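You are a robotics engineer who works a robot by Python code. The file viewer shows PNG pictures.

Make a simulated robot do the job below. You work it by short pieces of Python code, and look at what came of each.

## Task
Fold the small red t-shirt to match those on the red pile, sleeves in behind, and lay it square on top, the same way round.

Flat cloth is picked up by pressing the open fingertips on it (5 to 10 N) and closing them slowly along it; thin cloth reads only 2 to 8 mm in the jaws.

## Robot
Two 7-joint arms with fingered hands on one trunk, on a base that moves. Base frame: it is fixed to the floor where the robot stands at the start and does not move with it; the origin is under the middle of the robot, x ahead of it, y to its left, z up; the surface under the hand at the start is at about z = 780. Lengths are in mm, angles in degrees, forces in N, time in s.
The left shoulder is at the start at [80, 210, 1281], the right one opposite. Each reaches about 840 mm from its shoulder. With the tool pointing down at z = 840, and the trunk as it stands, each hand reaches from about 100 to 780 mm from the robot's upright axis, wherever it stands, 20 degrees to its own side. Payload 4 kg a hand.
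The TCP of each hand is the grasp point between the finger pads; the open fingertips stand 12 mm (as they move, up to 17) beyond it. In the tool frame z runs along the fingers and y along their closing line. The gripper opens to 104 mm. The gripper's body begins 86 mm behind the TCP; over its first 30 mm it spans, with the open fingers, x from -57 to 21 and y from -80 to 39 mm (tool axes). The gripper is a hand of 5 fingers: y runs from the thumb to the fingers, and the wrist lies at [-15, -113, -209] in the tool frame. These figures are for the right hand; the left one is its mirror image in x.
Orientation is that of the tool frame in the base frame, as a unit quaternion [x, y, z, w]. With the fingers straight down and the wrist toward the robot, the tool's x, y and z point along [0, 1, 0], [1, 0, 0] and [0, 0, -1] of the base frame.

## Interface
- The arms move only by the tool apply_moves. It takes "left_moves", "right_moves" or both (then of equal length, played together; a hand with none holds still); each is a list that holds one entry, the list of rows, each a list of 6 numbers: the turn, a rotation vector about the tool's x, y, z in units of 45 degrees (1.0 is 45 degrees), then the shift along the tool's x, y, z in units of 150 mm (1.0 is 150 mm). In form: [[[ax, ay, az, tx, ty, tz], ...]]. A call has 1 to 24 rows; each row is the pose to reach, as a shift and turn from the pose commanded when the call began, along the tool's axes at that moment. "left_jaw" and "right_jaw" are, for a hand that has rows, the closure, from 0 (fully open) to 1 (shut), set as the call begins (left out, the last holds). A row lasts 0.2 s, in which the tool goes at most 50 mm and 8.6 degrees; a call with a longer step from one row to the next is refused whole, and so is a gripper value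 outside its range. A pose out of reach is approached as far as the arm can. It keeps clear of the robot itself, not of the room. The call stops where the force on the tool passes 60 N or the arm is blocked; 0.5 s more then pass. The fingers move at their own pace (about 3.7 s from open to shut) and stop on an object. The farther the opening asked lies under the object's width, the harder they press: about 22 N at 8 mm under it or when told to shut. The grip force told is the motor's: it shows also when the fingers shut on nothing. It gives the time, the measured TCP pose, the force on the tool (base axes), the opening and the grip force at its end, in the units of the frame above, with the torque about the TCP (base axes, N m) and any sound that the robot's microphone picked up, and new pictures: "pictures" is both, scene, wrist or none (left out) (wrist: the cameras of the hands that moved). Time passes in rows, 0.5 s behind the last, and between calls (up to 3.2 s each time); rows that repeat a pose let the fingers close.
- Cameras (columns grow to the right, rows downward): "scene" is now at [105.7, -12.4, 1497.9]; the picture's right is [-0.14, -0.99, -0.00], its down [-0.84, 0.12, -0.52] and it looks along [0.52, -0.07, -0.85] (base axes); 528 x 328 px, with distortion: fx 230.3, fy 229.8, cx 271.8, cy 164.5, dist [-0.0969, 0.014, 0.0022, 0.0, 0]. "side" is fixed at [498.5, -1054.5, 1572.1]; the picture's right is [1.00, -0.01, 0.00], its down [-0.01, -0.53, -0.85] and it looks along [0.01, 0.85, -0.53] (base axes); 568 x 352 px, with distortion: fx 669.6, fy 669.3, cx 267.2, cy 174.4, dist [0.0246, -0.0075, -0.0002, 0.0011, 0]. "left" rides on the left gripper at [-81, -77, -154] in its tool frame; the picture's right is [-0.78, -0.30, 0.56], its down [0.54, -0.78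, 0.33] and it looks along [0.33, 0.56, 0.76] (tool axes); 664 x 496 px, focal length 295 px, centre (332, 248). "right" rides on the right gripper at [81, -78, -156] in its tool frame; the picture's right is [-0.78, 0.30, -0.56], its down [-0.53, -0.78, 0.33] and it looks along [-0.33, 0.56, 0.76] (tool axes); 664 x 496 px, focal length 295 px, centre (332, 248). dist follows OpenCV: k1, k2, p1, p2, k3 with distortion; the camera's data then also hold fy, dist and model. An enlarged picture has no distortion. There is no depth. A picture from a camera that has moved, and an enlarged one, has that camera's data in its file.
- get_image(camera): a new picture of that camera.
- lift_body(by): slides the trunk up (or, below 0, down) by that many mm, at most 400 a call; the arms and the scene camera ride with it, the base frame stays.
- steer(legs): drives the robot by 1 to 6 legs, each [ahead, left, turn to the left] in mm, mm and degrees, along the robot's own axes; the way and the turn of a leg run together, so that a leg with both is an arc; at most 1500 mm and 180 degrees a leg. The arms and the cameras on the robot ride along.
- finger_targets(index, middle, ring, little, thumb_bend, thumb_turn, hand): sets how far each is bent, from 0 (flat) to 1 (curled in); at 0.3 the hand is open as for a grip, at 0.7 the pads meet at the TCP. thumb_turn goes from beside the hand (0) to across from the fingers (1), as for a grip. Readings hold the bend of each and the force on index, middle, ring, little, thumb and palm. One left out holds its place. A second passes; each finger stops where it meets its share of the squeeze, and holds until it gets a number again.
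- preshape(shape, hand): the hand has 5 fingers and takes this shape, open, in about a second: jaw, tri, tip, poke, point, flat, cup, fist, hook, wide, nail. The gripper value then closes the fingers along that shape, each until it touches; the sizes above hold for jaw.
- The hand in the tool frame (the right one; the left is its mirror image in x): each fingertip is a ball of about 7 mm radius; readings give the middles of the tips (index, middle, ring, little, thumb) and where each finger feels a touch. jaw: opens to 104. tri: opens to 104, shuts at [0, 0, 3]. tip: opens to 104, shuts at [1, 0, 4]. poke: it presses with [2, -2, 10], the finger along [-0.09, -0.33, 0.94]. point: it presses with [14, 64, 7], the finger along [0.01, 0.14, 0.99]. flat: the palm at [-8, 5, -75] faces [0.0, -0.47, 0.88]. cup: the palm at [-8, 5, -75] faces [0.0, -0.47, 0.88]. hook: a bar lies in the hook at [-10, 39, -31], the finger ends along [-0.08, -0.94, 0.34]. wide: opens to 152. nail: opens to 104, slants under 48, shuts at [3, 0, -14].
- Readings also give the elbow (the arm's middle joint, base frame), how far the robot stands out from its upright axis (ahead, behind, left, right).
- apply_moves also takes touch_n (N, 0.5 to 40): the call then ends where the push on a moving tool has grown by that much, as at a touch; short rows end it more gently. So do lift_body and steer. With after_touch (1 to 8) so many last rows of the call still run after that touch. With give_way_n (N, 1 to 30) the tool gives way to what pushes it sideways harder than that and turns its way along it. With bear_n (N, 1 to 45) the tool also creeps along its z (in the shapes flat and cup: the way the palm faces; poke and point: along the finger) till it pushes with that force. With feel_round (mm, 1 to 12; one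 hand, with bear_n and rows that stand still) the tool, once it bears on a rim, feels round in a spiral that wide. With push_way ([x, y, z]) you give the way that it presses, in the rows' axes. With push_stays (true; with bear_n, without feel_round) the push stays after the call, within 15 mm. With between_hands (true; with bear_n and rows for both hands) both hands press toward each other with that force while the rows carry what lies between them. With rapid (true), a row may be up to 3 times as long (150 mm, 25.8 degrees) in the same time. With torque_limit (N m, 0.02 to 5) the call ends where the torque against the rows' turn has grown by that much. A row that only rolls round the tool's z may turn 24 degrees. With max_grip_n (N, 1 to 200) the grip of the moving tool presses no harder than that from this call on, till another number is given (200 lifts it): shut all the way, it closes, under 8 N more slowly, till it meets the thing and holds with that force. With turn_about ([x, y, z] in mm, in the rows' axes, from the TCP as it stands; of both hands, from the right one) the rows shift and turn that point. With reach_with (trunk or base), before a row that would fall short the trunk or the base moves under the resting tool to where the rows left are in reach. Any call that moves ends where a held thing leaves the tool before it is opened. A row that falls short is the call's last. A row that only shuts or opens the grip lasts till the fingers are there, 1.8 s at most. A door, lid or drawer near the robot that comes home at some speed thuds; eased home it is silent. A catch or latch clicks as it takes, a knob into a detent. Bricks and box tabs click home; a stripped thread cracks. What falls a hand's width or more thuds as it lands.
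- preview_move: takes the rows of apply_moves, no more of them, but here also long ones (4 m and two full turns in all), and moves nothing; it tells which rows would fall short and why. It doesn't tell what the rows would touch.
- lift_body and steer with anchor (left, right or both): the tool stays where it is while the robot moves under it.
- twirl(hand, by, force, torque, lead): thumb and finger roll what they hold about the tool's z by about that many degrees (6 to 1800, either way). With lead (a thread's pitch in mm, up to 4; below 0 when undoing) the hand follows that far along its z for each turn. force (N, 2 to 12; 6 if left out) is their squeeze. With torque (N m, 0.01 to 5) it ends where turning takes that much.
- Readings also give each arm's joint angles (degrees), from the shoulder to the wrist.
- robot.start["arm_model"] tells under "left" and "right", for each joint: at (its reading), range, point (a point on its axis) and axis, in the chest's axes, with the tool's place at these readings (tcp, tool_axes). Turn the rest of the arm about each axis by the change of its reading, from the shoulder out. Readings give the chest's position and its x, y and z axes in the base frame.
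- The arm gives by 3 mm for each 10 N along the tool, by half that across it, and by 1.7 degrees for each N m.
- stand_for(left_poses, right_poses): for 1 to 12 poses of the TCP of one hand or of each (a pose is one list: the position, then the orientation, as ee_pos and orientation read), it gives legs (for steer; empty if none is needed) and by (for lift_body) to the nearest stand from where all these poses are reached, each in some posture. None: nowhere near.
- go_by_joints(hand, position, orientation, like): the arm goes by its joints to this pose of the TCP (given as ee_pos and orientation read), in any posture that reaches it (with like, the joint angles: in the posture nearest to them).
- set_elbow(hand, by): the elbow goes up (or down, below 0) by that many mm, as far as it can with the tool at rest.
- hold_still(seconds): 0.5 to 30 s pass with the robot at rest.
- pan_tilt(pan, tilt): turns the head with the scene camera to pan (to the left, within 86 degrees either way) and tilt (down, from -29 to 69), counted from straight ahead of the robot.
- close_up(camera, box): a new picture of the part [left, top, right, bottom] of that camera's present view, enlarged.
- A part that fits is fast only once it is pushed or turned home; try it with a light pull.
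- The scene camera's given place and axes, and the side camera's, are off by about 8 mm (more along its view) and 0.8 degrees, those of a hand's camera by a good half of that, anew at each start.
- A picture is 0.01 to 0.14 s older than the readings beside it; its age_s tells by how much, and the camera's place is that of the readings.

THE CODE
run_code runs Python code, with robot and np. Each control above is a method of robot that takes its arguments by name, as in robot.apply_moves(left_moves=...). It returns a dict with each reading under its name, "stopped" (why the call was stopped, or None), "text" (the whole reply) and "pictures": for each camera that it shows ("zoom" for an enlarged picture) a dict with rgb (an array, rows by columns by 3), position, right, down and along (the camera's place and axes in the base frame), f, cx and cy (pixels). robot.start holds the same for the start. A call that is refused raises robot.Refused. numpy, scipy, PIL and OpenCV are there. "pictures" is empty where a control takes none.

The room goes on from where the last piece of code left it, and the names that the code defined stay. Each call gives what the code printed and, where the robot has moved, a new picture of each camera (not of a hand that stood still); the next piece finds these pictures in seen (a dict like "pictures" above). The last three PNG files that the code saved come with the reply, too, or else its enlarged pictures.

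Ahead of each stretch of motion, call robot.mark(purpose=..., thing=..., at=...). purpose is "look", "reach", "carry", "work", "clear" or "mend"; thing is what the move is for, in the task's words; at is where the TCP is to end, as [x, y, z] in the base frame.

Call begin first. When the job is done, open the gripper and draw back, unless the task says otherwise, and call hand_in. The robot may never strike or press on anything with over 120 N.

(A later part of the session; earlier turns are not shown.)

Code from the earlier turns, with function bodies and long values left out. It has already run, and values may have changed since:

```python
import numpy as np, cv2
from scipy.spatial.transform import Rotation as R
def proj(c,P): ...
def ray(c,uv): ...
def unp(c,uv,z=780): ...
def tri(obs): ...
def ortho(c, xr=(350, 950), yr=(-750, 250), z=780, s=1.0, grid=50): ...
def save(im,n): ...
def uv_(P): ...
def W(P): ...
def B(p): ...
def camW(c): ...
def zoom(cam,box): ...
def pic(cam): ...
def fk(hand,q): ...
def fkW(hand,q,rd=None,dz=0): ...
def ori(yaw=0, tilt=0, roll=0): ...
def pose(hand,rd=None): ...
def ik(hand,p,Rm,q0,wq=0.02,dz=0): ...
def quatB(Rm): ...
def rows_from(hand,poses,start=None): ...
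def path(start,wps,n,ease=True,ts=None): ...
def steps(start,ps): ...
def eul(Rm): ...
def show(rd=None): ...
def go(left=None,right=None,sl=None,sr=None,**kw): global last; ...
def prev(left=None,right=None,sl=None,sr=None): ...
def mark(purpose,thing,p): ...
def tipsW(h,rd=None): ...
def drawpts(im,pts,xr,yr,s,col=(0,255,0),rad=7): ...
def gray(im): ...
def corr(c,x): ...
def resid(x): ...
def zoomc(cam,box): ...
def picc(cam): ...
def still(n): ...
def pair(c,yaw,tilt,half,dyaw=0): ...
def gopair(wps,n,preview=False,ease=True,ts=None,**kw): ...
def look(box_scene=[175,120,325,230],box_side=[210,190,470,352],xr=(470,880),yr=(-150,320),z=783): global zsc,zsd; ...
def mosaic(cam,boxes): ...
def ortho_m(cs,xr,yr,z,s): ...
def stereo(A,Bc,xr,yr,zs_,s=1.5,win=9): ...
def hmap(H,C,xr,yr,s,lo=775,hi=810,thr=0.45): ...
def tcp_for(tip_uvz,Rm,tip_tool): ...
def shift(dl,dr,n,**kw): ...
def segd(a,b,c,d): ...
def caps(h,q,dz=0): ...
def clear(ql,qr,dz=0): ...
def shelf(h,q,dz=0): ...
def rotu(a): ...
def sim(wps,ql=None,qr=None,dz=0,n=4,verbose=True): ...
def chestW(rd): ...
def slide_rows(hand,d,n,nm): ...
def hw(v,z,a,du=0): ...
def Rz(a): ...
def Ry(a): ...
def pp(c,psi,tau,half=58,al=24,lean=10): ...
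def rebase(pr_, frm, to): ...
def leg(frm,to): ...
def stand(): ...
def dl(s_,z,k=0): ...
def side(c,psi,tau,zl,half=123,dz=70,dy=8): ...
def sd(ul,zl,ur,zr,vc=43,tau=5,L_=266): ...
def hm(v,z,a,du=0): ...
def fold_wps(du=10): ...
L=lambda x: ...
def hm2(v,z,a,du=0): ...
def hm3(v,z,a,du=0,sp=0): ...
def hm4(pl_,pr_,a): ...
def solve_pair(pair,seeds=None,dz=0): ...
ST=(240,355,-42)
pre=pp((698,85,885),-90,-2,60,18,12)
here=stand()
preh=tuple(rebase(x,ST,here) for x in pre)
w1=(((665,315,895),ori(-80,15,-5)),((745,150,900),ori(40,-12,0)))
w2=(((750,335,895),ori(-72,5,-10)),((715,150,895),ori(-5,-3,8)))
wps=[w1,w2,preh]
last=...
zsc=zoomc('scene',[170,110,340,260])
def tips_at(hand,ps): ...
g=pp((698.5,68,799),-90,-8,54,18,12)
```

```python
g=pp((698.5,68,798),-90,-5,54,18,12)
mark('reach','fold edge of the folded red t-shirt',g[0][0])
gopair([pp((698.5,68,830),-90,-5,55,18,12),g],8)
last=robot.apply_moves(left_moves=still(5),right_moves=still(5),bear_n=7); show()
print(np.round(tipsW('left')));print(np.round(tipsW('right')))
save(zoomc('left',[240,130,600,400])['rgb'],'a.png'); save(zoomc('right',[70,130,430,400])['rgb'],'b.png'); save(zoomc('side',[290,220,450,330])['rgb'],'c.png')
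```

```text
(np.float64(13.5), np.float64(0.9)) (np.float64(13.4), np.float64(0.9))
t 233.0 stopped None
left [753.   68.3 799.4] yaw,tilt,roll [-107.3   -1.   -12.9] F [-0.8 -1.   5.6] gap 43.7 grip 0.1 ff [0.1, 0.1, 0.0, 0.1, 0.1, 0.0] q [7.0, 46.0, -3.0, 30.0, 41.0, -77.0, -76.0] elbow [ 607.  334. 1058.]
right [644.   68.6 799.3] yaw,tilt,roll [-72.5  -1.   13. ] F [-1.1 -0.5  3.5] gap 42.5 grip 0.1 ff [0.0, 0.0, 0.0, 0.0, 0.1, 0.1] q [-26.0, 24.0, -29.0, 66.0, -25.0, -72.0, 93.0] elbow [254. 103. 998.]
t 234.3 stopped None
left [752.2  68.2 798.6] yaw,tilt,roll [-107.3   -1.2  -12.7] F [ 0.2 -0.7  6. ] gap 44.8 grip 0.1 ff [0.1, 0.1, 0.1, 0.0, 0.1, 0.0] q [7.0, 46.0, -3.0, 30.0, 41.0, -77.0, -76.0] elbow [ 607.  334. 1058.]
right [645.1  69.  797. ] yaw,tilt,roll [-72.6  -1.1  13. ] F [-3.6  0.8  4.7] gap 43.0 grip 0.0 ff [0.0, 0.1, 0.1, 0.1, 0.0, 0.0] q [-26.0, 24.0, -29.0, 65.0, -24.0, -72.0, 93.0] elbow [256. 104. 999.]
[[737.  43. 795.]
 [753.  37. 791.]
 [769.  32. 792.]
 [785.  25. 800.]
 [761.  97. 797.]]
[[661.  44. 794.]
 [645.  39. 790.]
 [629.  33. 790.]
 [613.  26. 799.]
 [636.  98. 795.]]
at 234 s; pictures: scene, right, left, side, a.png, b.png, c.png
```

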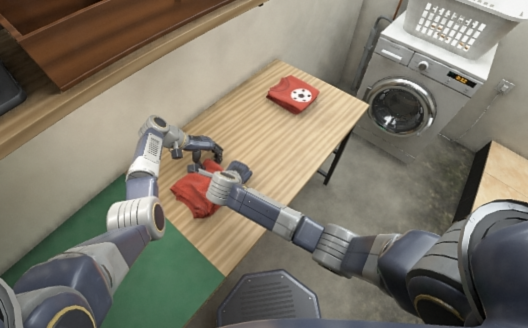

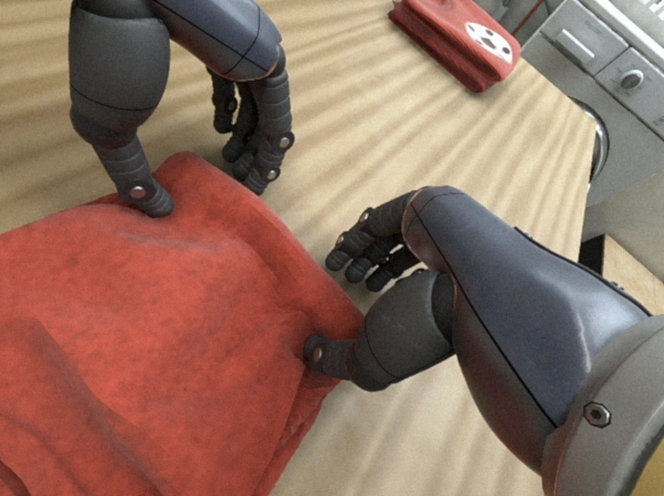

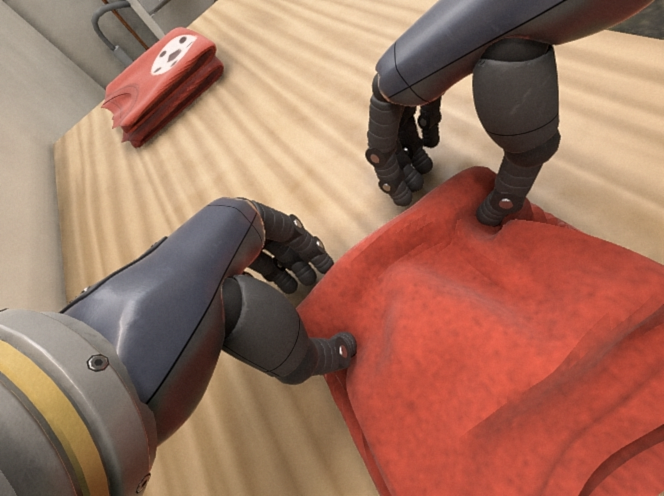

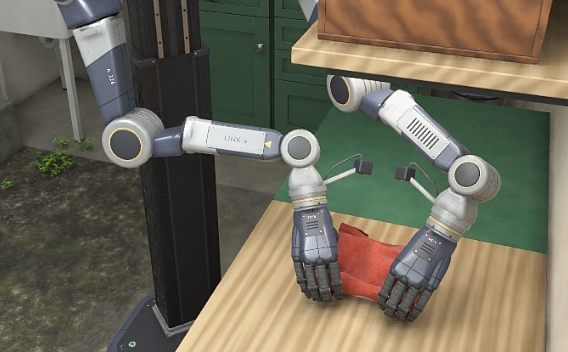

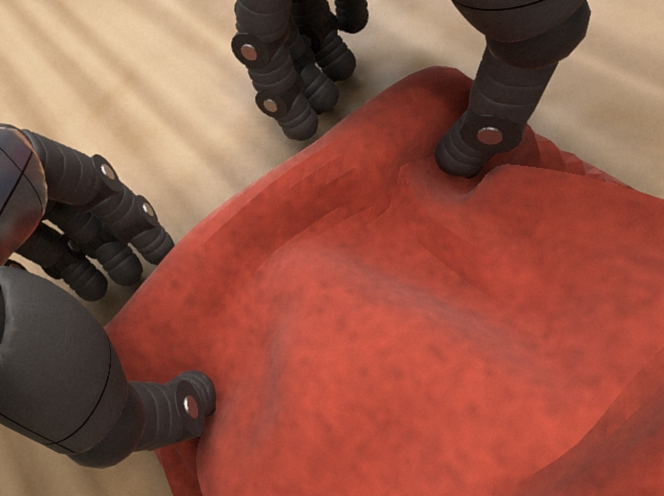

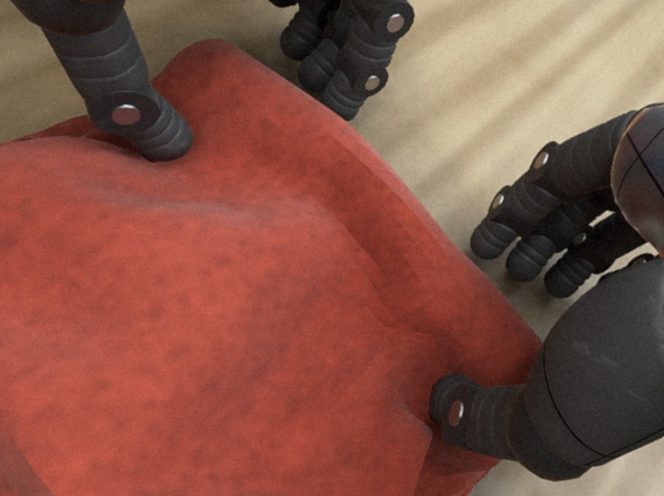

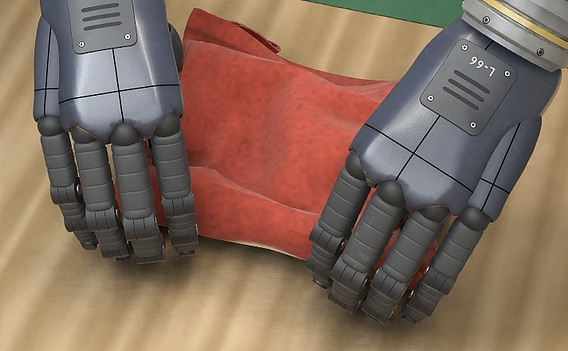

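```python
mark('work','fold edge of the folded red t-shirt',(757,83,797))
def close_rows(hand,sl,dt,n,nm):
    p,Rm=pose(hand); Rn=Rz(-90)@Ry(-dt)@Rz(90)@Rm; rv=np.degrees(R.from_matrix(Rm.T@Rn).as_rotvec())/45
    y=Rm[:,1].copy(); y[2]=0; y/=np.linalg.norm(y); t=Rm.T@(-sl*y)/150
    return [[L(np.r_[rv,t]*min(i,nm)/nm) for i in range(1,n+1)]]
lm,rm=close_rows('left',15,-3,12,8),close_rows('right',15,-3,12,8); print(np.round(lm[0][-1],3),np.round(rm[0][-1],3))
last=robot.apply_moves(left_moves=lm,right_moves=rm,bear_n=8,left_jaw=1,right_jaw=1); show()
print(np.round(tipsW('left')));print(np.round(tipsW('right')))
print(last['left_fingertips'],last['right_fingertips'])
save(zoomc('left',[240,130,600,400])['rgb'],'a.png'); save(zoomc('right',[70,130,430,400])['rgb'],'b.png'); save(zoomc('side',[290,220,450,330])['rgb'],'c.png')
```

```text
[ 0.062 -0.02  -0.014  0.    -0.1    0.002] [ 0.062  0.02   0.014 -0.    -0.1    0.002]
t 237.2 stopped None
left [756.1  81.8 798.7] yaw,tilt,roll [-106.8   -3.6  -13.7] F [-1.6 -3.1  9. ] gap 0.0 grip 21.7 ff [0.1, 0.1, 0.0, 0.0, 0.0, 0.0] q [8.0, 46.0, -4.0, 30.0, 39.0, -79.0, -74.0] elbow [ 610.  337. 1059.]
right [642.7  82.7 796.5] yaw,tilt,roll [-73.3  -3.8  14.2] F [-0.3 -2.1  8. ] gap 0.0 grip 21.6 ff [0.0, 0.0, 0.0, 0.0, 0.0, 0.1] q [-27.0, 23.0, -28.0, 66.0, -22.0, -72.0, 93.0] elbow [252. 105. 998.]
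[[748.  80. 795.]
 [764.  75. 791.]
 [782.  74. 792.]
 [798.  67. 800.]
 [759.  97. 797.]]
[[649.  81. 792.]
 [634.  76. 788.]
 [617.  74. 789.]
 [602.  68. 799.]
 [640.  97. 795.]]
[[-5.9, 4.8, 5.2], [10.8, 4.2, 4.9], [28.2, 0.4, 0.5], [43.2, 1.2, -11.9], [-1.2, -15.0, 3.2]] [[4.7, 3.8, 5.1], [-12.1, 3.9, 5.5], [-28.8, 1.3, 0.8], [-41.4, 1.7, -13.1], [1.2, -14.7, 3.2]]
at 238 s; pictures: scene, right, left, side, a.png, b.png, c.png
```

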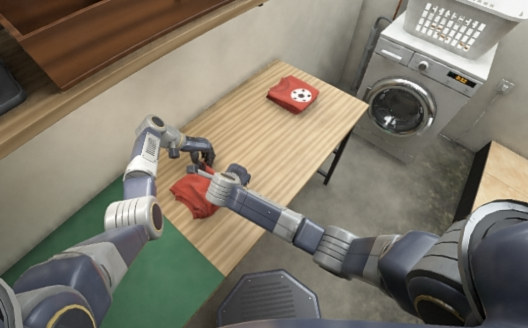

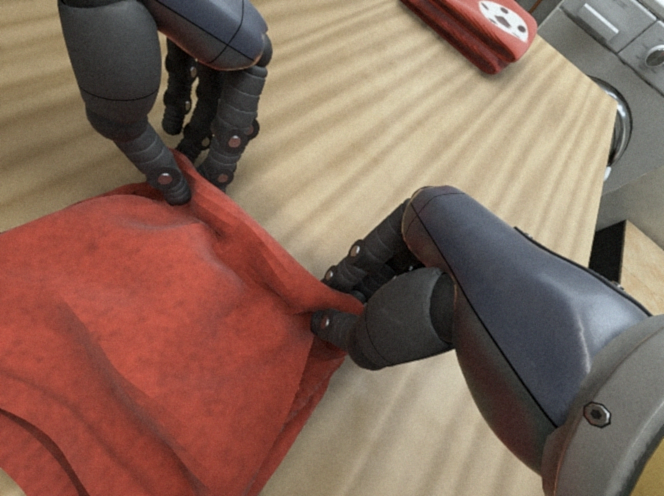

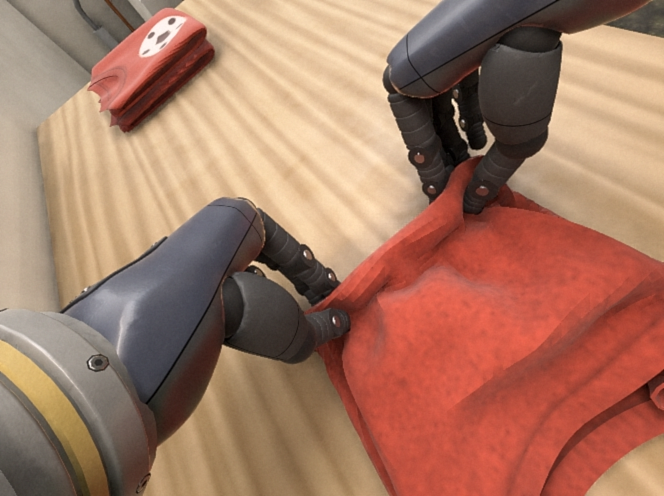

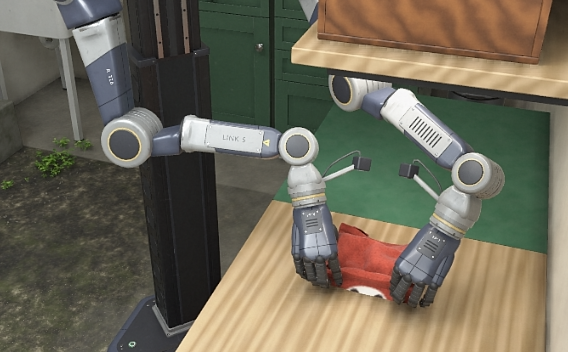

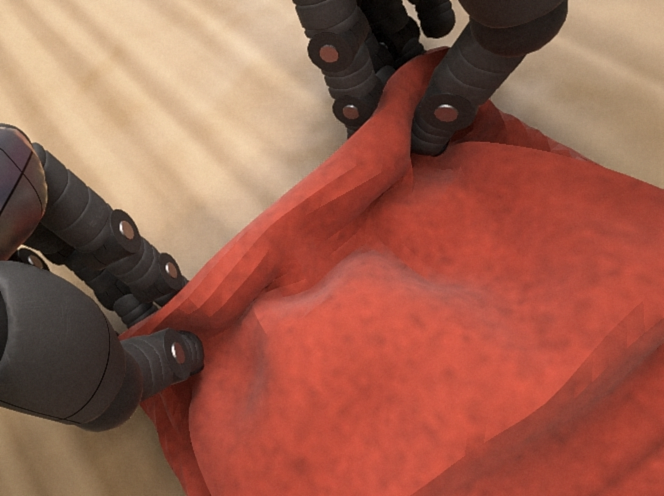

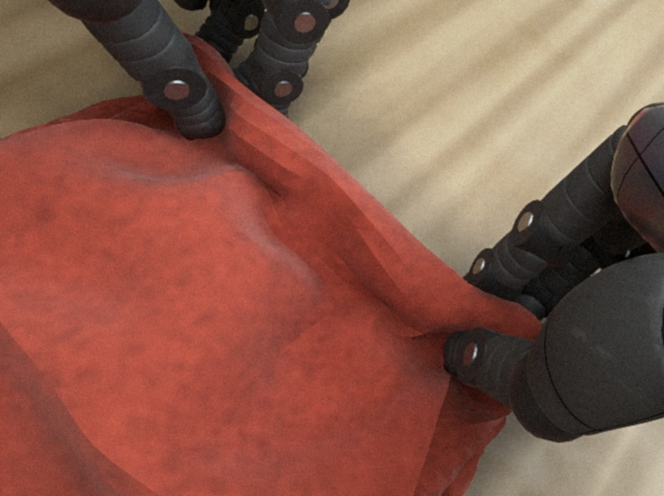

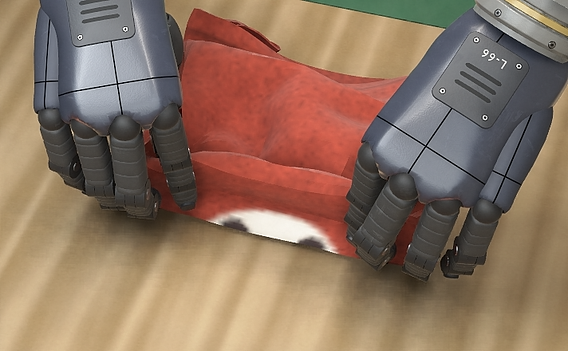

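```python
def pq(c,psi,tau,half=55.8): return pp(c,psi,tau,half,17,13.5)
w_up=[pq((699.4,84,830),-90,-5),pq((699,88,880),-89,4),pq((697,92,925),-87,11)]
w_up2=[pq((692,92,975),-83,18),pq((675,88,1015),-70,25),pq((650,80,1035),-48,28)]
sim(w_up+w_up2,n=3)
mark('carry','folded red t-shirt',w_up[-1][0][0])
gopair(w_up,11)
print(last['left_fingertips'],last['right_fingertips'])
save(zoomc('left',[240,130,660,490])['rgb'],'a.png'); save(zoomc('right',[10,130,430,490])['rgb'],'b.png'); save(zoomc('side',[270,180,470,330])['rgb'],'c.png')
```

```text
L [  9  44  -3  38  41 -84 -71] 0 R [-27  24 -28  71 -25 -78  93] 0 clear (29, 'cam', 'cam') shelf 112 235
L [ 11  39   1  53  46 -90 -71] 0 R [-30  26 -31  76 -31 -87  92] 0 clear (30, 'cam', 'cam') shelf 118 204
L [ 12  36   3  64  50 -93 -69] 0 R [-31  27 -34  81 -36 -92  87] 0 clear (29, 'fore', 'cam') shelf 123 180
L [ 13  32   6  76  55 -94 -64] 0 R [-30  28 -37  87 -41 -96  79] 0 clear (30, 'cam', 'cam') shelf 127 158
L [ 10  21   9  96  55 -86 -53] 0 R [-20  20 -40 102 -44 -84  62] 0 clear (30, 'cam', 'cam') shelf 108 148
L [  2   3   6 119  37 -65 -30] 0 R [ -3   8 -35 115 -21 -59  28] 0 clear (28, 'cam', 'cam') shelf 97 161
(np.float64(14.4), np.float64(3.0)) (np.float64(14.6), np.float64(3.0))
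t 241.7 stopped None
left [752.3  94.4 921.5] yaw,tilt,roll [-106.4   14.3   -9.6] F [-0.6 -0.3  1. ] gap 0.0 grip 21.9 ff [0.0, 0.0, 0.0, 0.0, 0.0, 0.0] q [12.0, 35.0, 4.0, 64.0, 50.0, -93.0, -69.0] elbow [ 577.  370. 1024.]
right [641.1  89.6 919.7] yaw,tilt,roll [-67.4  14.4   8.9] F [-1.3 -1.6 -1.3] gap 0.0 grip 22.2 ff [0.1, 0.0, 0.0, 0.0, 0.1, 0.0] q [-32.0, 27.0, -33.0, 80.0, -37.0, -92.0, 87.0] elbow [ 273.  108. 1005.]
[[-7.4, 3.9, 4.7], [8.0, 4.7, 6.3], [28.2, 0.4, 0.5], [43.2, 1.2, -11.9], [-1.0, -14.0, 3.8]] [[5.9, 5.0, 4.5], [-14.3, 3.1, 5.5], [-27.5, 0.2, 0.9], [-41.4, 1.7, -13.1], [1.1, -12.8, 3.0]]
at 242 s; pictures: scene, right, left, side, a.png, b.png, c.png
```

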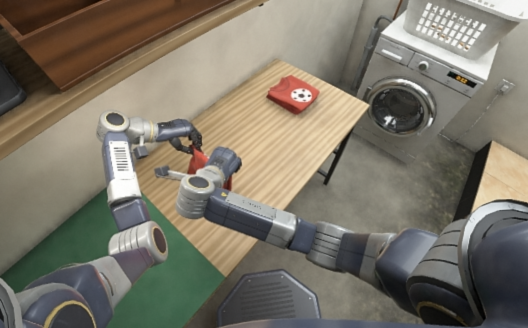

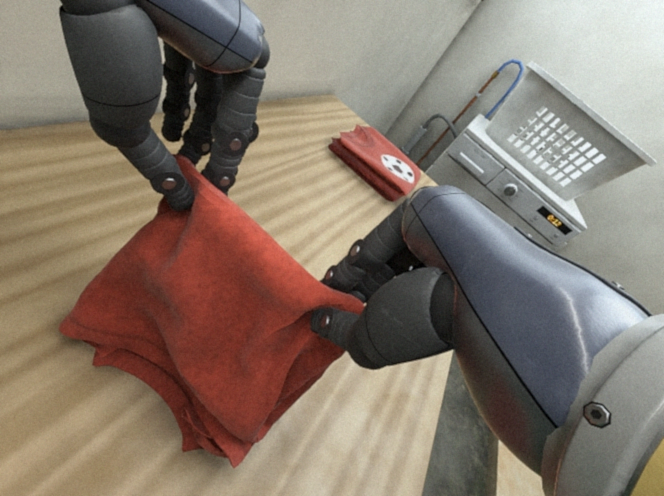

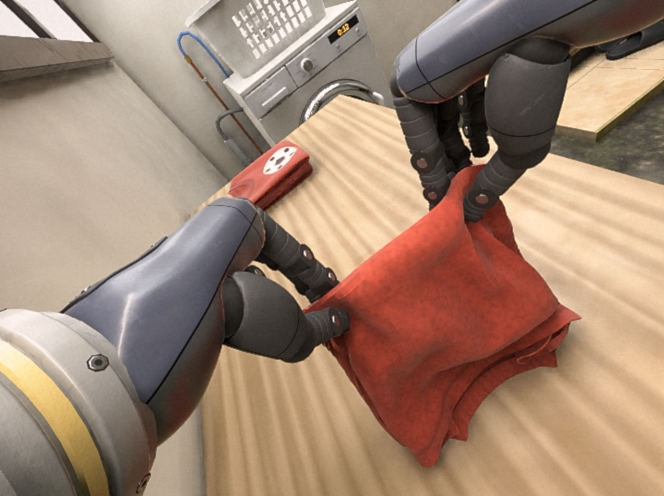

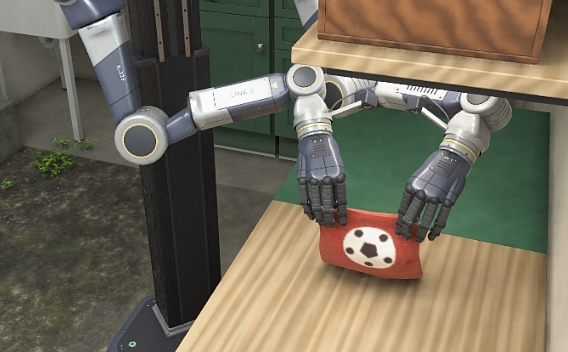

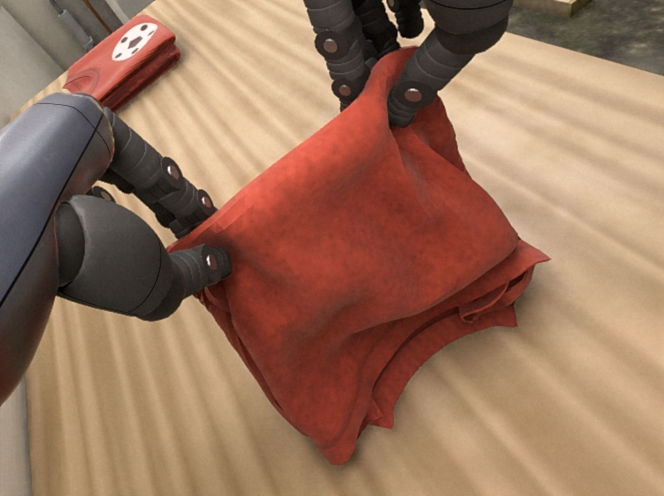

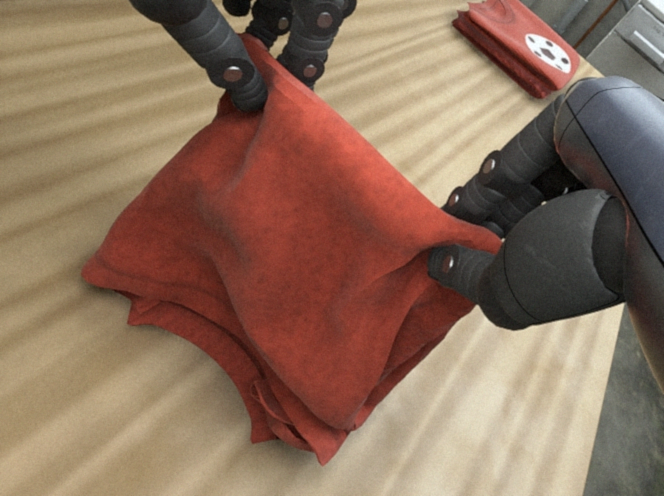

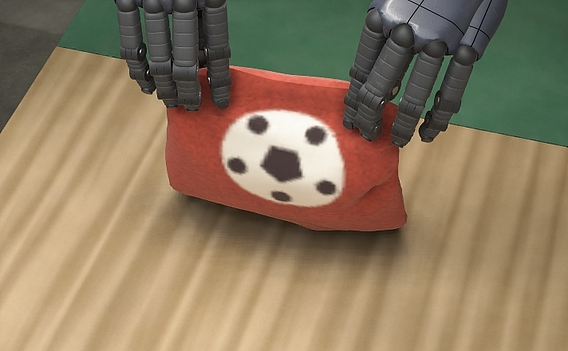

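```python
save(ortho(picc('scene'),(-500,700),(-1400,600),z=5,s=0.5,grid=100),'a.png')
ST2=(145,-412,0)
ql,qr=sim([pq((692,92,975),-83,18),pq((675,88,1020),-70,25),pq((640,50,1050),-43,30)],n=3)
cur=stand(); hp=pq((640,50,1050),-43,30); hp2=tuple(rebase(x,cur,ST2) for x in hp); print([np.round(x[0]) for x in hp2])
OV=ST2
lay=[pq((780,-414,1050),0,30),pq((865,-414,1020),0,30),pq((862,-414,985),0,30),pq((815,-414,972),0,32),pq((770,-414,942),0,36),pq((720,-414,895),0,41),pq((680,-414,858),0,45),pq((655,-414,838),0,48)]
sim(lay,ql,qr,n=3)
OV=None
```

```text
L [ 12  32   7  76  55 -95 -64] 0 R [-30  27 -36  88 -42 -96  78] 0 clear (29, 'cam', 'cam') shelf 127 158
L [ 10  21  10  97  55 -86 -52] 0 R [-21  20 -39 103 -44 -85  61] 0 clear (30, 'cam', 'cam') shelf 103 143
L [ -4   3   2 121  22 -58 -17] 0 R [  3   8 -31 117  -4 -55  11] 0 clear (27, 'cam', 'cam') shelf 91 149
[array([ 642., -306., 1050.]), array([ 642., -418., 1050.])]
L [ -9  27   0  91  16 -50 -12] 0 R [ 10  29 -26  91  18 -48  -1] 0 clear (30, 'cam', 'cam') shelf 115 282
L [ -7  39  -1  66  23 -38 -20] 0 R [  7  41 -26  66  27 -35  -7] 0 clear (30, 'cam', 'cam') shelf 137 295
L [ -7  37  -2  63  25 -33 -23] 0 R [  8  39 -27  63  28 -29  -9] 0 clear (30, 'cam', 'cam') shelf 169 316
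L [ -8  26  -2  74  24 -32 -22] 0 R [ 10  28 -27  75  24 -29 -10] 0 clear (30, 'cam', 'cam') shelf 187 328
L [ -7  15  -4  81  28 -23 -28] 0 R [ 14  16 -30  81  25 -21 -17] 0 clear (30, 'cam', 'cam') shelf 235 362
L [ -1   4 -11  81  61 -10 -63] 0 R [ 29   4 -43  81  61  -9 -61] 0 clear (30, 'cam', 'cam') shelf 309 420
L [   7   -4  -20   78  136  -12 -142] 0 R [  40   -6  -47   78  120  -16 -130] 0 clear (30, 'cam', 'cam') shelf 359 450
L [  14   -8  -25   74  149  -21 -159] 0 R [  46  -12  -46   75  126  -27 -144] 0 clear (30, 'cam', 'cam') shelf 359 467
at 242 s; pictures: a.png
```

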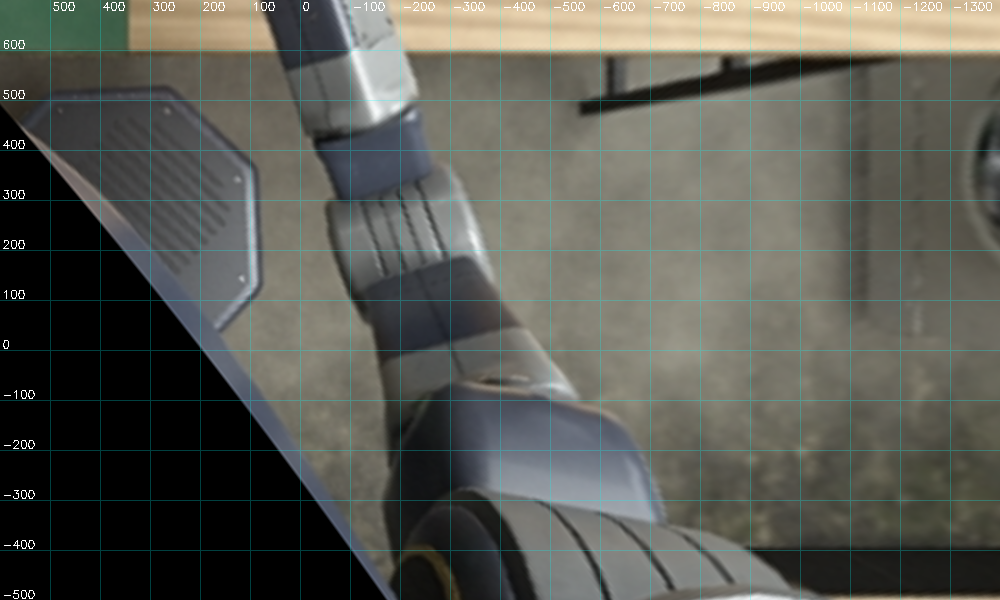

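```python
cur=stand()
hp=tuple(rebase(x,ST2,cur) for x in pq((670,-412,1070),0,27)); print([np.round(x[0]) for x in hp])
wps=[pq((694,90,975),-85,17),pq((678,70,1025),-70,23),hp]
sim(wps,n=3)
mark('carry','folded red t-shirt',hp[0][0])
gopair(wps,15)
def dy(h): t=np.array(last[h+'_fingertips']); return round((t[0,1]+t[1,1])/2-t[4,1],1)
print(dy('left'),dy('right'))
save(zoomc('side',[200,120,440,320])['rgb'],'c.png')
if last['stopped'] is None and min(dy('left'),dy('right'))>15:
    mark('carry','folded red t-shirt to the red pile',(670,-356,1070))
    last=robot.steer(legs=[leg(stand(),ST2)]); show(); print(stand(),dy('left'),dy('right'))
    save(zoomc('scene',[180,60,400,260])['rgb'],'a.png')
```

```text
[array([ 665.,   35., 1070.]), array([ 589.,  -47., 1070.])]
L [ 12  34   6  73  54 -96 -64] 0 R [-31  29 -35  86 -41 -97  80] 0 clear (29, 'cam', 'cam') shelf 124 154
L [  8  25   9  94  52 -86 -49] 0 R [-19  22 -37 103 -40 -84  58] 0 clear (29, 'cam', 'cam') shelf 92 131
L [-13  15   0 116  10 -64  -4] 0 R [ 12  16 -27 116  12 -63   2] 0 clear (27, 'cam', 'cam') shelf 65 134
(np.float64(16.2), np.float64(5.2)) (np.float64(17.7), np.float64(5.3))
t 245.9 stopped None
left [ 663.7   35.9 1069.5] yaw,tilt,roll [-64.2  29.8  -3.8] F [-0.8 -2.2  2. ] gap 0.0 grip 21.5 ff [0.1, 0.1, 0.1, 0.1, 0.0, 0.0] q [-12.0, 14.0, -0.0, 116.0, 11.0, -64.0, -5.0] elbow [472. 407. 984.]
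right [ 588.5  -47.4 1069.5] yaw,tilt,roll [-21.3  29.9   3.8] F [-0.3  1.9 -1.9] gap 0.0 grip 22.1 ff [0.0, 0.0, 0.1, 0.0, 0.0, 0.0] q [13.0, 16.0, -29.0, 116.0, 12.0, -63.0, 2.0] elbow [186.  83. 987.]
18.0 17.2
t 250.9 stopped None
left [ 656.6 -381.2 1069.6] yaw,tilt,roll [-23.1  29.8  -3.8] F [ 1.1 -1.9  1.7] gap 0.0 grip 21.8 ff [0.0, 0.0, 0.1, 0.0, 0.1, 0.0] q [-12.0, 14.0, -0.0, 116.0, 11.0, -64.0, -5.0] elbow [ 269. -226.  984.]
right [ 654.3 -493.3 1069.3] yaw,tilt,roll [19.6 29.9  3.8] F [-1.3  0.5  0.2] gap 0.0 grip 22.1 ff [0.0, 0.0, 0.1, 0.0, 0.1, 0.0] q [13.0, 16.0, -29.0, 116.0, 12.0, -63.0, 2.0] elbow [ 265. -659.  987.]
(np.float64(132.29604230973501), np.float64(-419.98453208324327), -1.6999999999999993) 18.2 14.8
at 251 s; pictures: scene, right, left, side, c.png, a.png
```

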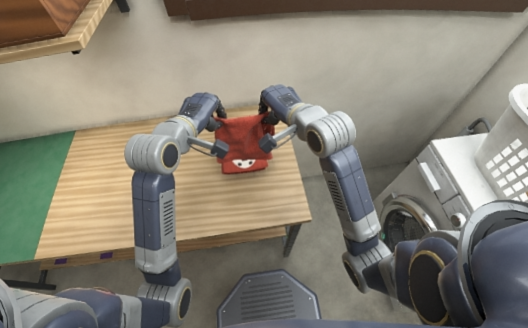

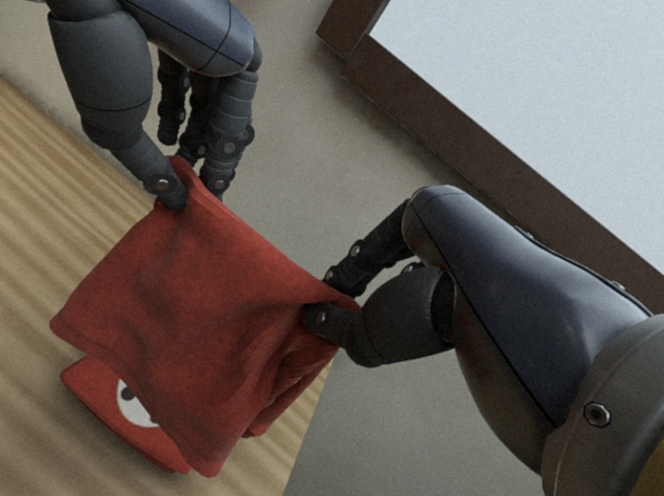

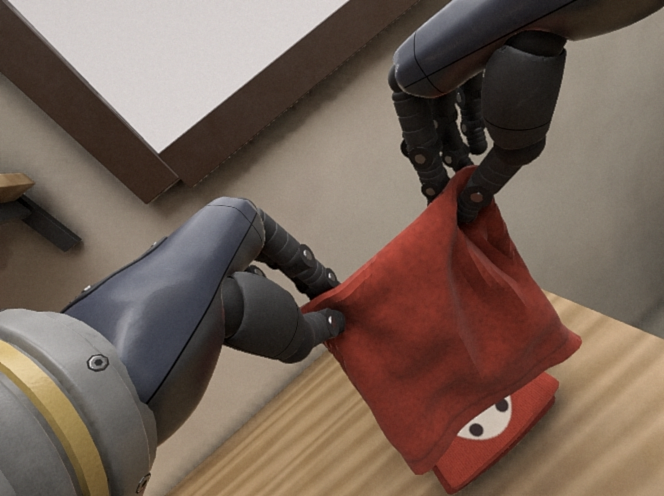

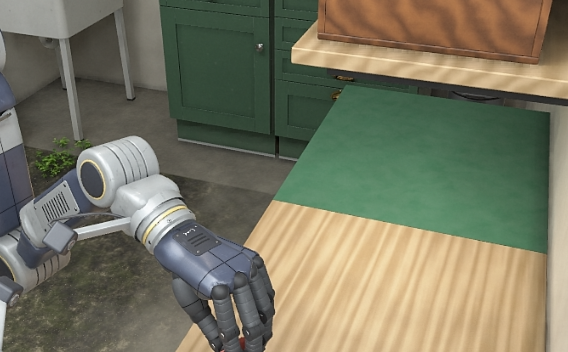

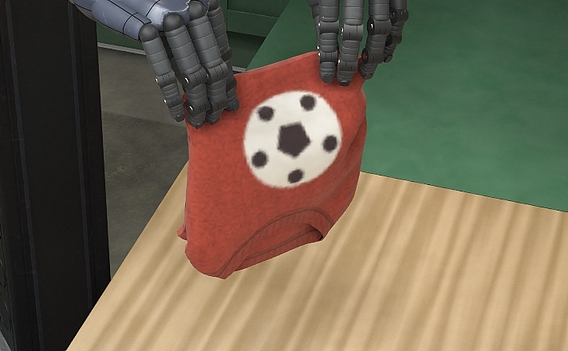

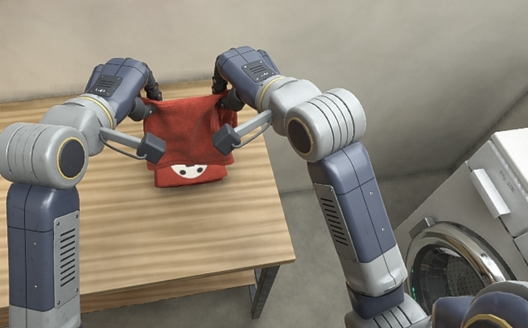

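```python
print(last['left_fingertips'],last['right_fingertips'])
cl,cr,cs=seen['left'],seen['right'],seen['scene']
zs=zoomc('scene',[200,100,300,185]); 
save(ortho(zs,(590,800),(-540,-290),z=812,s=3),'a.png')
zl=zoomc('left',[290,130,620,496]); zr=zoomc('right',[30,130,400,496])
save(zl['rgb'],'b.png'); save(zr['rgb'],'c.png')
print(zl['rgb'].shape, zr['rgb'].shape)
```

```text
[[-6.5, 5.2, 3.8], [7.6, 5.7, 5.8], [28.2, 0.4, 0.5], [43.2, 1.2, -11.9], [2.4, -12.7, 2.3]] [[6.4, 3.6, 4.1], [-6.4, 1.5, 5.4], [-27.5, 0.2, 0.9], [-41.4, 1.7, -13.1], [6.2, -12.2, 3.2]]
(496, 664, 3) (496, 664, 3)
at 251 s; pictures: a.png, b.png, c.png
```

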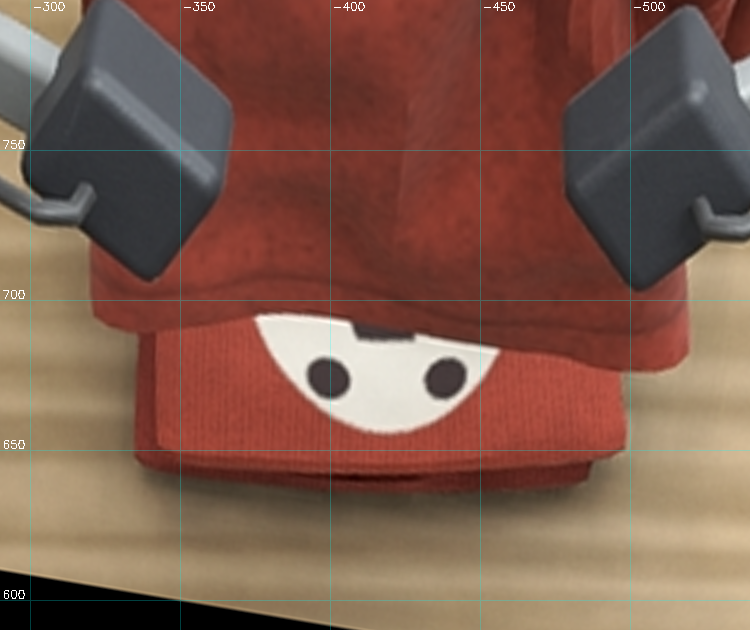

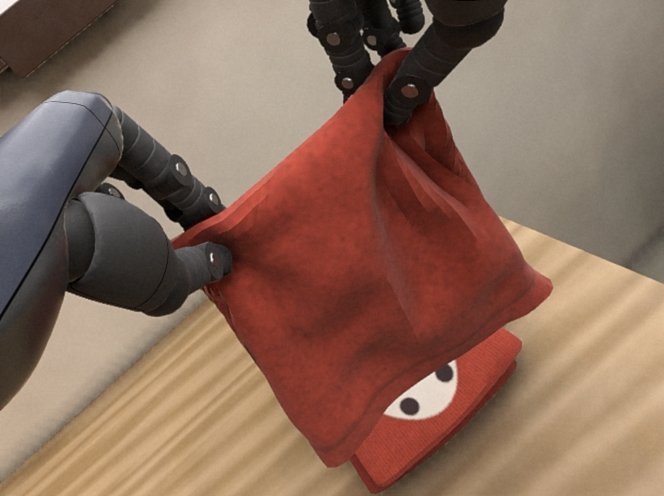

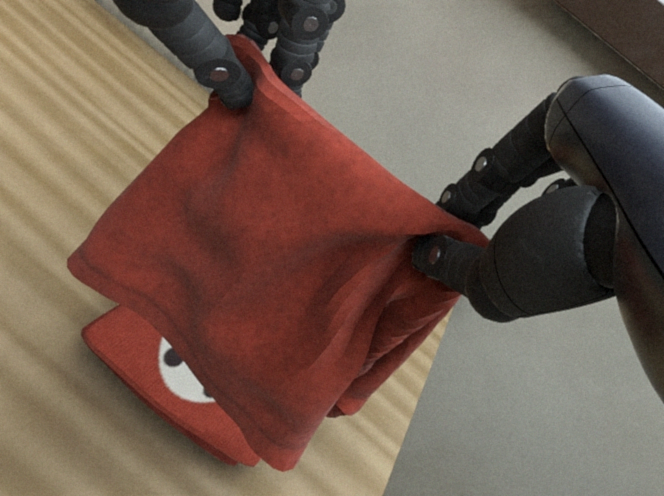

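```python
print('hemL',tri([(zl,(330,467)),(zr,(68,264))])); print('hemR',tri([(zl,(552,288)),(zr,(292,469))]))
print('pile dotL',tri([(zl,(409,406)),(zr,(172,357))]), unp(zl,(409,406),815))
zz=zoomc('side',[200,120,440,320])
pl_,pr_=np.array([663.7,35.9,1069.5]),np.array([588.5,-47.4,1069.5]); c0=(pl_+pr_)/2; a_=(pl_-pr_)/np.linalg.norm(pl_-pr_); n_=np.cross(a_,[0,0,1])
for off in (5,15):
  for nm,uv in dict(printc=(294,138),neck=(290,212),tipR=(238,271),tipL=(323,240),shR=(190,262),shR2=(225,278),shL=(352,200),apex=(280,62)).items():
    d=ray(zz,uv); t=((c0+off*n_-zz['position'])@n_)/(d@n_); P=zz['position']+t*d; print(off,nm,round((P-c0)@a_),round(P[2]-c0[2]))
vc=-419
def pq(c,psi,tau,half=54.3): return pp(c,psi,tau,half,17,13.5)
lay=[pq((780,-425,1058),-1,26),pq((858,vc,1025),0,25),pq((860,vc,990),0,25),pq((815,vc,972),0,26),pq((770,vc,942),0,29),pq((720,vc,897),0,32),pq((680,vc,862),0,35),pq((655,vc,840),0,36)]
sim(lay,n=3)
print(unp(cs,(300,15),1250), [np.round(cs['position']+ray(cs,(300,15))*((985-cs['position'][0])/ray(cs,(300,15))[0]))])
```

```text
hemL (array([ 626.14906656, -340.05658548,  913.78561596]), [array([1.3, 1.5]), array([ 1.6, -1.3])])
hemR (array([ 619.50714933, -508.26909016,  905.45776217]), [array([-1.4, -0.8]), array([-1. ,  1.5])])
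pile dotL (array([ 670.83076527, -399.75103345,  818.50880244]), [array([1., 1.]), array([ 1. , -1.1])]) [ 673.68419721 -399.7504786   815.        ]
5 printc 17 -58
5 neck 17 -136
5 tipR -35 -184
5 tipL 55 -182
5 shR -83 -154
5 shR2 -48 -186
5 shL 84 -147
5 apex 0 22
15 printc 11 -50
15 neck 11 -127
15 tipR -41 -174
15 tipL 48 -172
15 shR -88 -145
15 shR2 -54 -176
15 shL 76 -137
15 apex -6 29
L [ -8  32   2  88  16 -57 -12] 0 R [  8  36 -27  86  19 -52   3] 0 clear (27, 'cam', 'cam') shelf 101 278
L [ -6  43   2  65  20 -46 -18] 0 R [  4  47 -26  61  28 -40  -4] 0 clear (27, 'cam', 'cam') shelf 121 288
L [ -6  41   2  61  23 -40 -21] 0 R [  4  46 -27  57  29 -34  -6] 0 clear (27, 'cam', 'cam') shelf 152 306
L [ -7  31   2  72  22 -40 -20] 0 R [  6  35 -27  69  24 -35  -4] 0 clear (27, 'cam', 'cam') shelf 171 318
L [ -8  19   1  80  23 -34 -22] 0 R [  9  24 -28  77  21 -30  -7] 0 clear (27, 'cam', 'cam') shelf 212 347
L [ -8   7  -1  84  30 -23 -30] 0 R [ 13  11 -31  81  23 -20 -17] 0 clear (27, 'cam', 'cam') shelf 277 395
L [ -8  -1  -2  83  49 -12 -50] 0 R [ 19   2 -35  81  44 -11 -44] 0 clear (27, 'cam', 'cam') shelf 334 441
L [-12  -6   0  82  77  -8 -79] 0 R [ 18  -4 -31  80  75 -10 -79] 0 clear (27, 'cam', 'cam') shelf 365 463
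[ 507.54010663 -829.6820771  1250.        ] [array([  985., -1196.,   983.])]
at 251 s; pictures: 368_zoom.png
```

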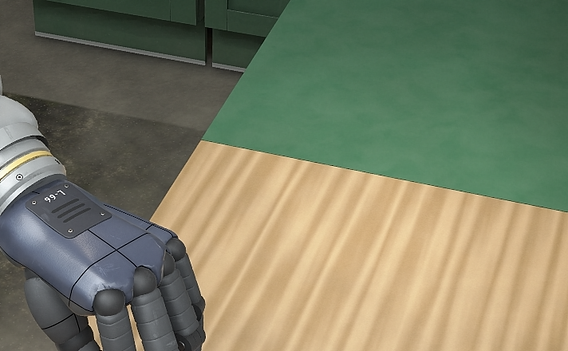

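```python
vc=-423
lay=[pq((775,-429,1060),-1,26),pq((858,vc,1028),0,25),pq((866,vc,988),0,25),pq((818,vc,966),0,26),pq((770,vc,936),0,29),pq((722,vc,893),0,32),pq((690,vc,864),0,34)]
ts=np.array([5,10,13,16,19,22,24])/24
mark('carry','folded red t-shirt onto the red pile',lay[-1][0][0])
gopair(lay,24,ease=False,ts=ts)
print(dy('left'),dy('right'),last['left_fingertips'],last['right_fingertips'])
zs=zoomc('scene',[195,95,305,185]); save(ortho(zs,(590,900),(-560,-270),z=830,s=2.5),'a.png')
save(ortho(picc('left'),(590,900),(-560,-270),z=830,s=2.5),'b.png'); save(ortho(picc('right'),(590,900),(-560,-270),z=830,s=2.5),'c.png')
```

```text
(np.float64(27.0), np.float64(1.1)) (np.float64(27.0), np.float64(1.1))
t 257.0 stopped None
left [ 689.8 -367.8  864.2] yaw,tilt,roll [-21.6  36.2  -1.4] F [ 1.9 -2.1  4.8] gap 0.0 grip 22.0 ff [0.0, 0.0, 0.0, 0.0, 0.0, 0.0] q [-6.0, 1.0, -4.0, 83.0, 42.0, -14.0, -43.0] elbow [ 200. -209.  980.]
right [ 688.9 -476.2  863.8] yaw,tilt,roll [21.4 36.2  1.3] F [-0.5 -1.4 -1.7] gap 0.0 grip 22.1 ff [0.0, 0.1, 0.0, 0.1, 0.0, 0.0] q [18.0, 4.0, -34.0, 81.0, 38.0, -13.0, -36.0] elbow [ 202. -644.  980.]
17.2 14.8 [[-7.2, 2.4, 4.4], [7.6, 5.7, 5.8], [28.2, 0.4, 0.5], [43.2, 1.2, -11.9], [3.1, -13.2, 2.9]] [[6.4, 3.6, 4.1], [-6.4, 1.5, 5.4], [-27.5, 0.2, 0.9], [-41.4, 1.7, -13.1], [6.2, -12.2, 3.2]]
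at 258 s; pictures: scene, right, left, side, a.png, b.png, c.png
```

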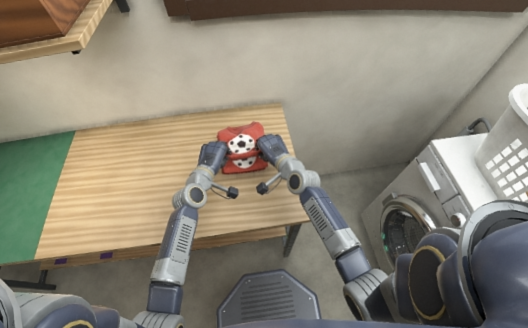

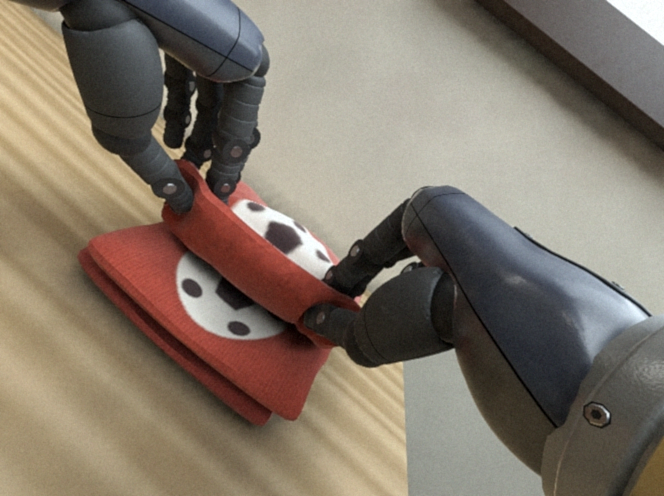

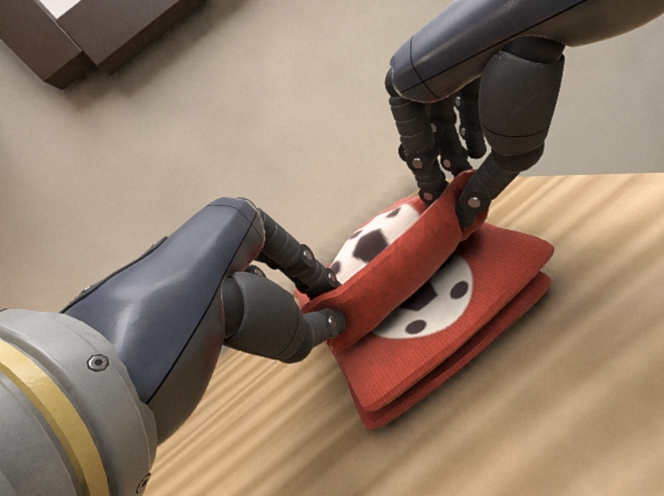

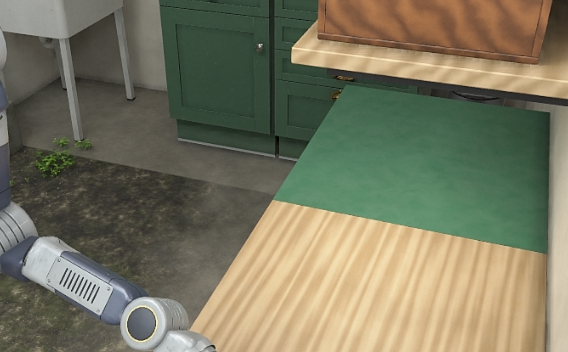

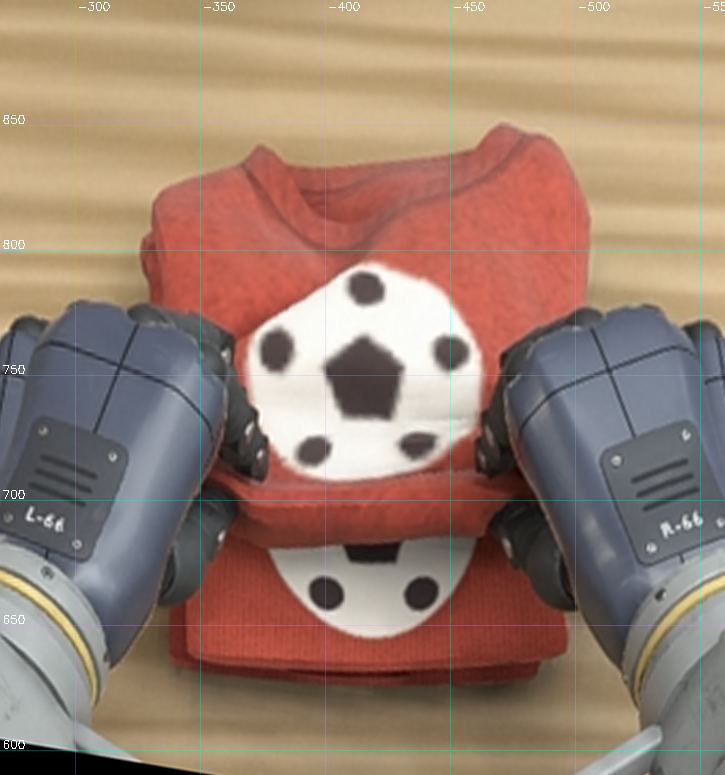

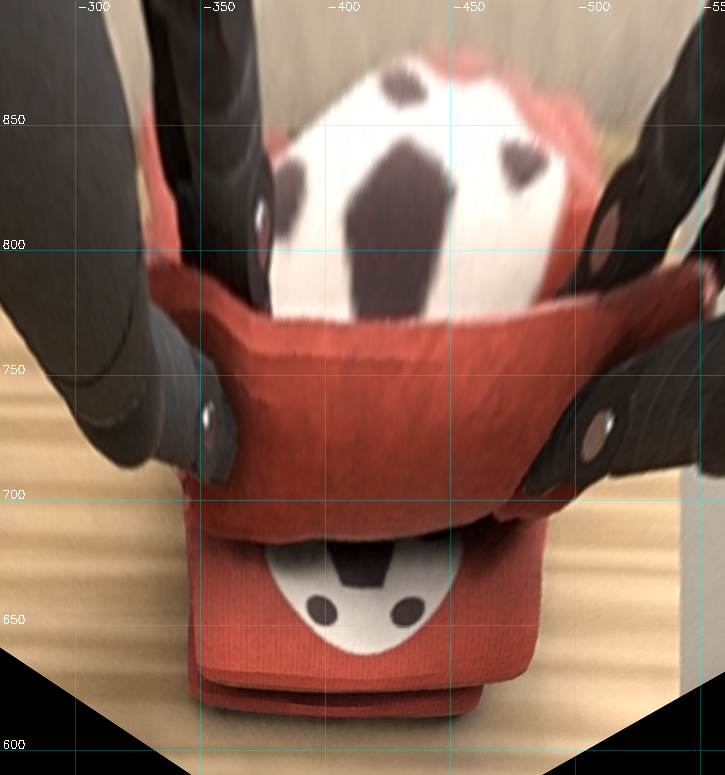

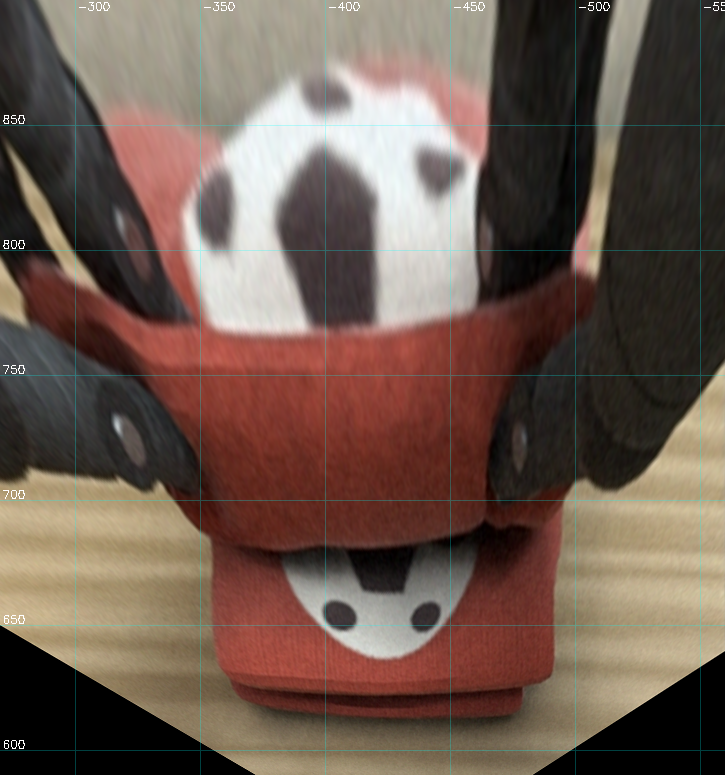

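```python
w=[pq((672,-422,852),-1,36),pq((658,-422,843),-1,37)]
mark('carry','folded red t-shirt onto the red pile',w[-1][0][0])
gopair(w,6)
print(dy('left'),dy('right'))
zs=zoomc('scene',[195,95,305,185]); save(ortho(zs,(590,900),(-560,-270),z=830,s=2.5),'a.png')
zl=zoomc('left',[290,150,590,420]); zr=zoomc('right',[70,150,370,420]); save(zl['rgb'],'b.png'); save(zr['rgb'],'c.png')
```

```text
(np.float64(7.6), np.float64(0.8)) (np.float64(7.8), np.float64(0.8))
t 259.7 stopped None
left [ 659.9 -367.9  844.7] yaw,tilt,roll [-22.4  39.2  -0.2] F [ 4.7 -0.6  6.2] gap 0.0 grip 21.7 ff [0.0, 0.0, 0.0, 0.0, 0.0, 0.0] q [-8.0, -5.0, -3.0, 82.0, 83.0, -10.0, -86.0] elbow [ 172. -204.  983.]
right [ 657.8 -476.   843.8] yaw,tilt,roll [20.7 39.1  0.2] F [1.7 0.  1.8] gap 0.0 grip 21.7 ff [0.1, 0.1, 0.0, 0.0, 0.0, 0.1] q [19.0, -4.0, -32.0, 80.0, 80.0, -9.0, -84.0] elbow [ 166. -629.  982.]
18.0 14.8
at 260 s; pictures: scene, right, left, side, a.png, b.png, c.png
```

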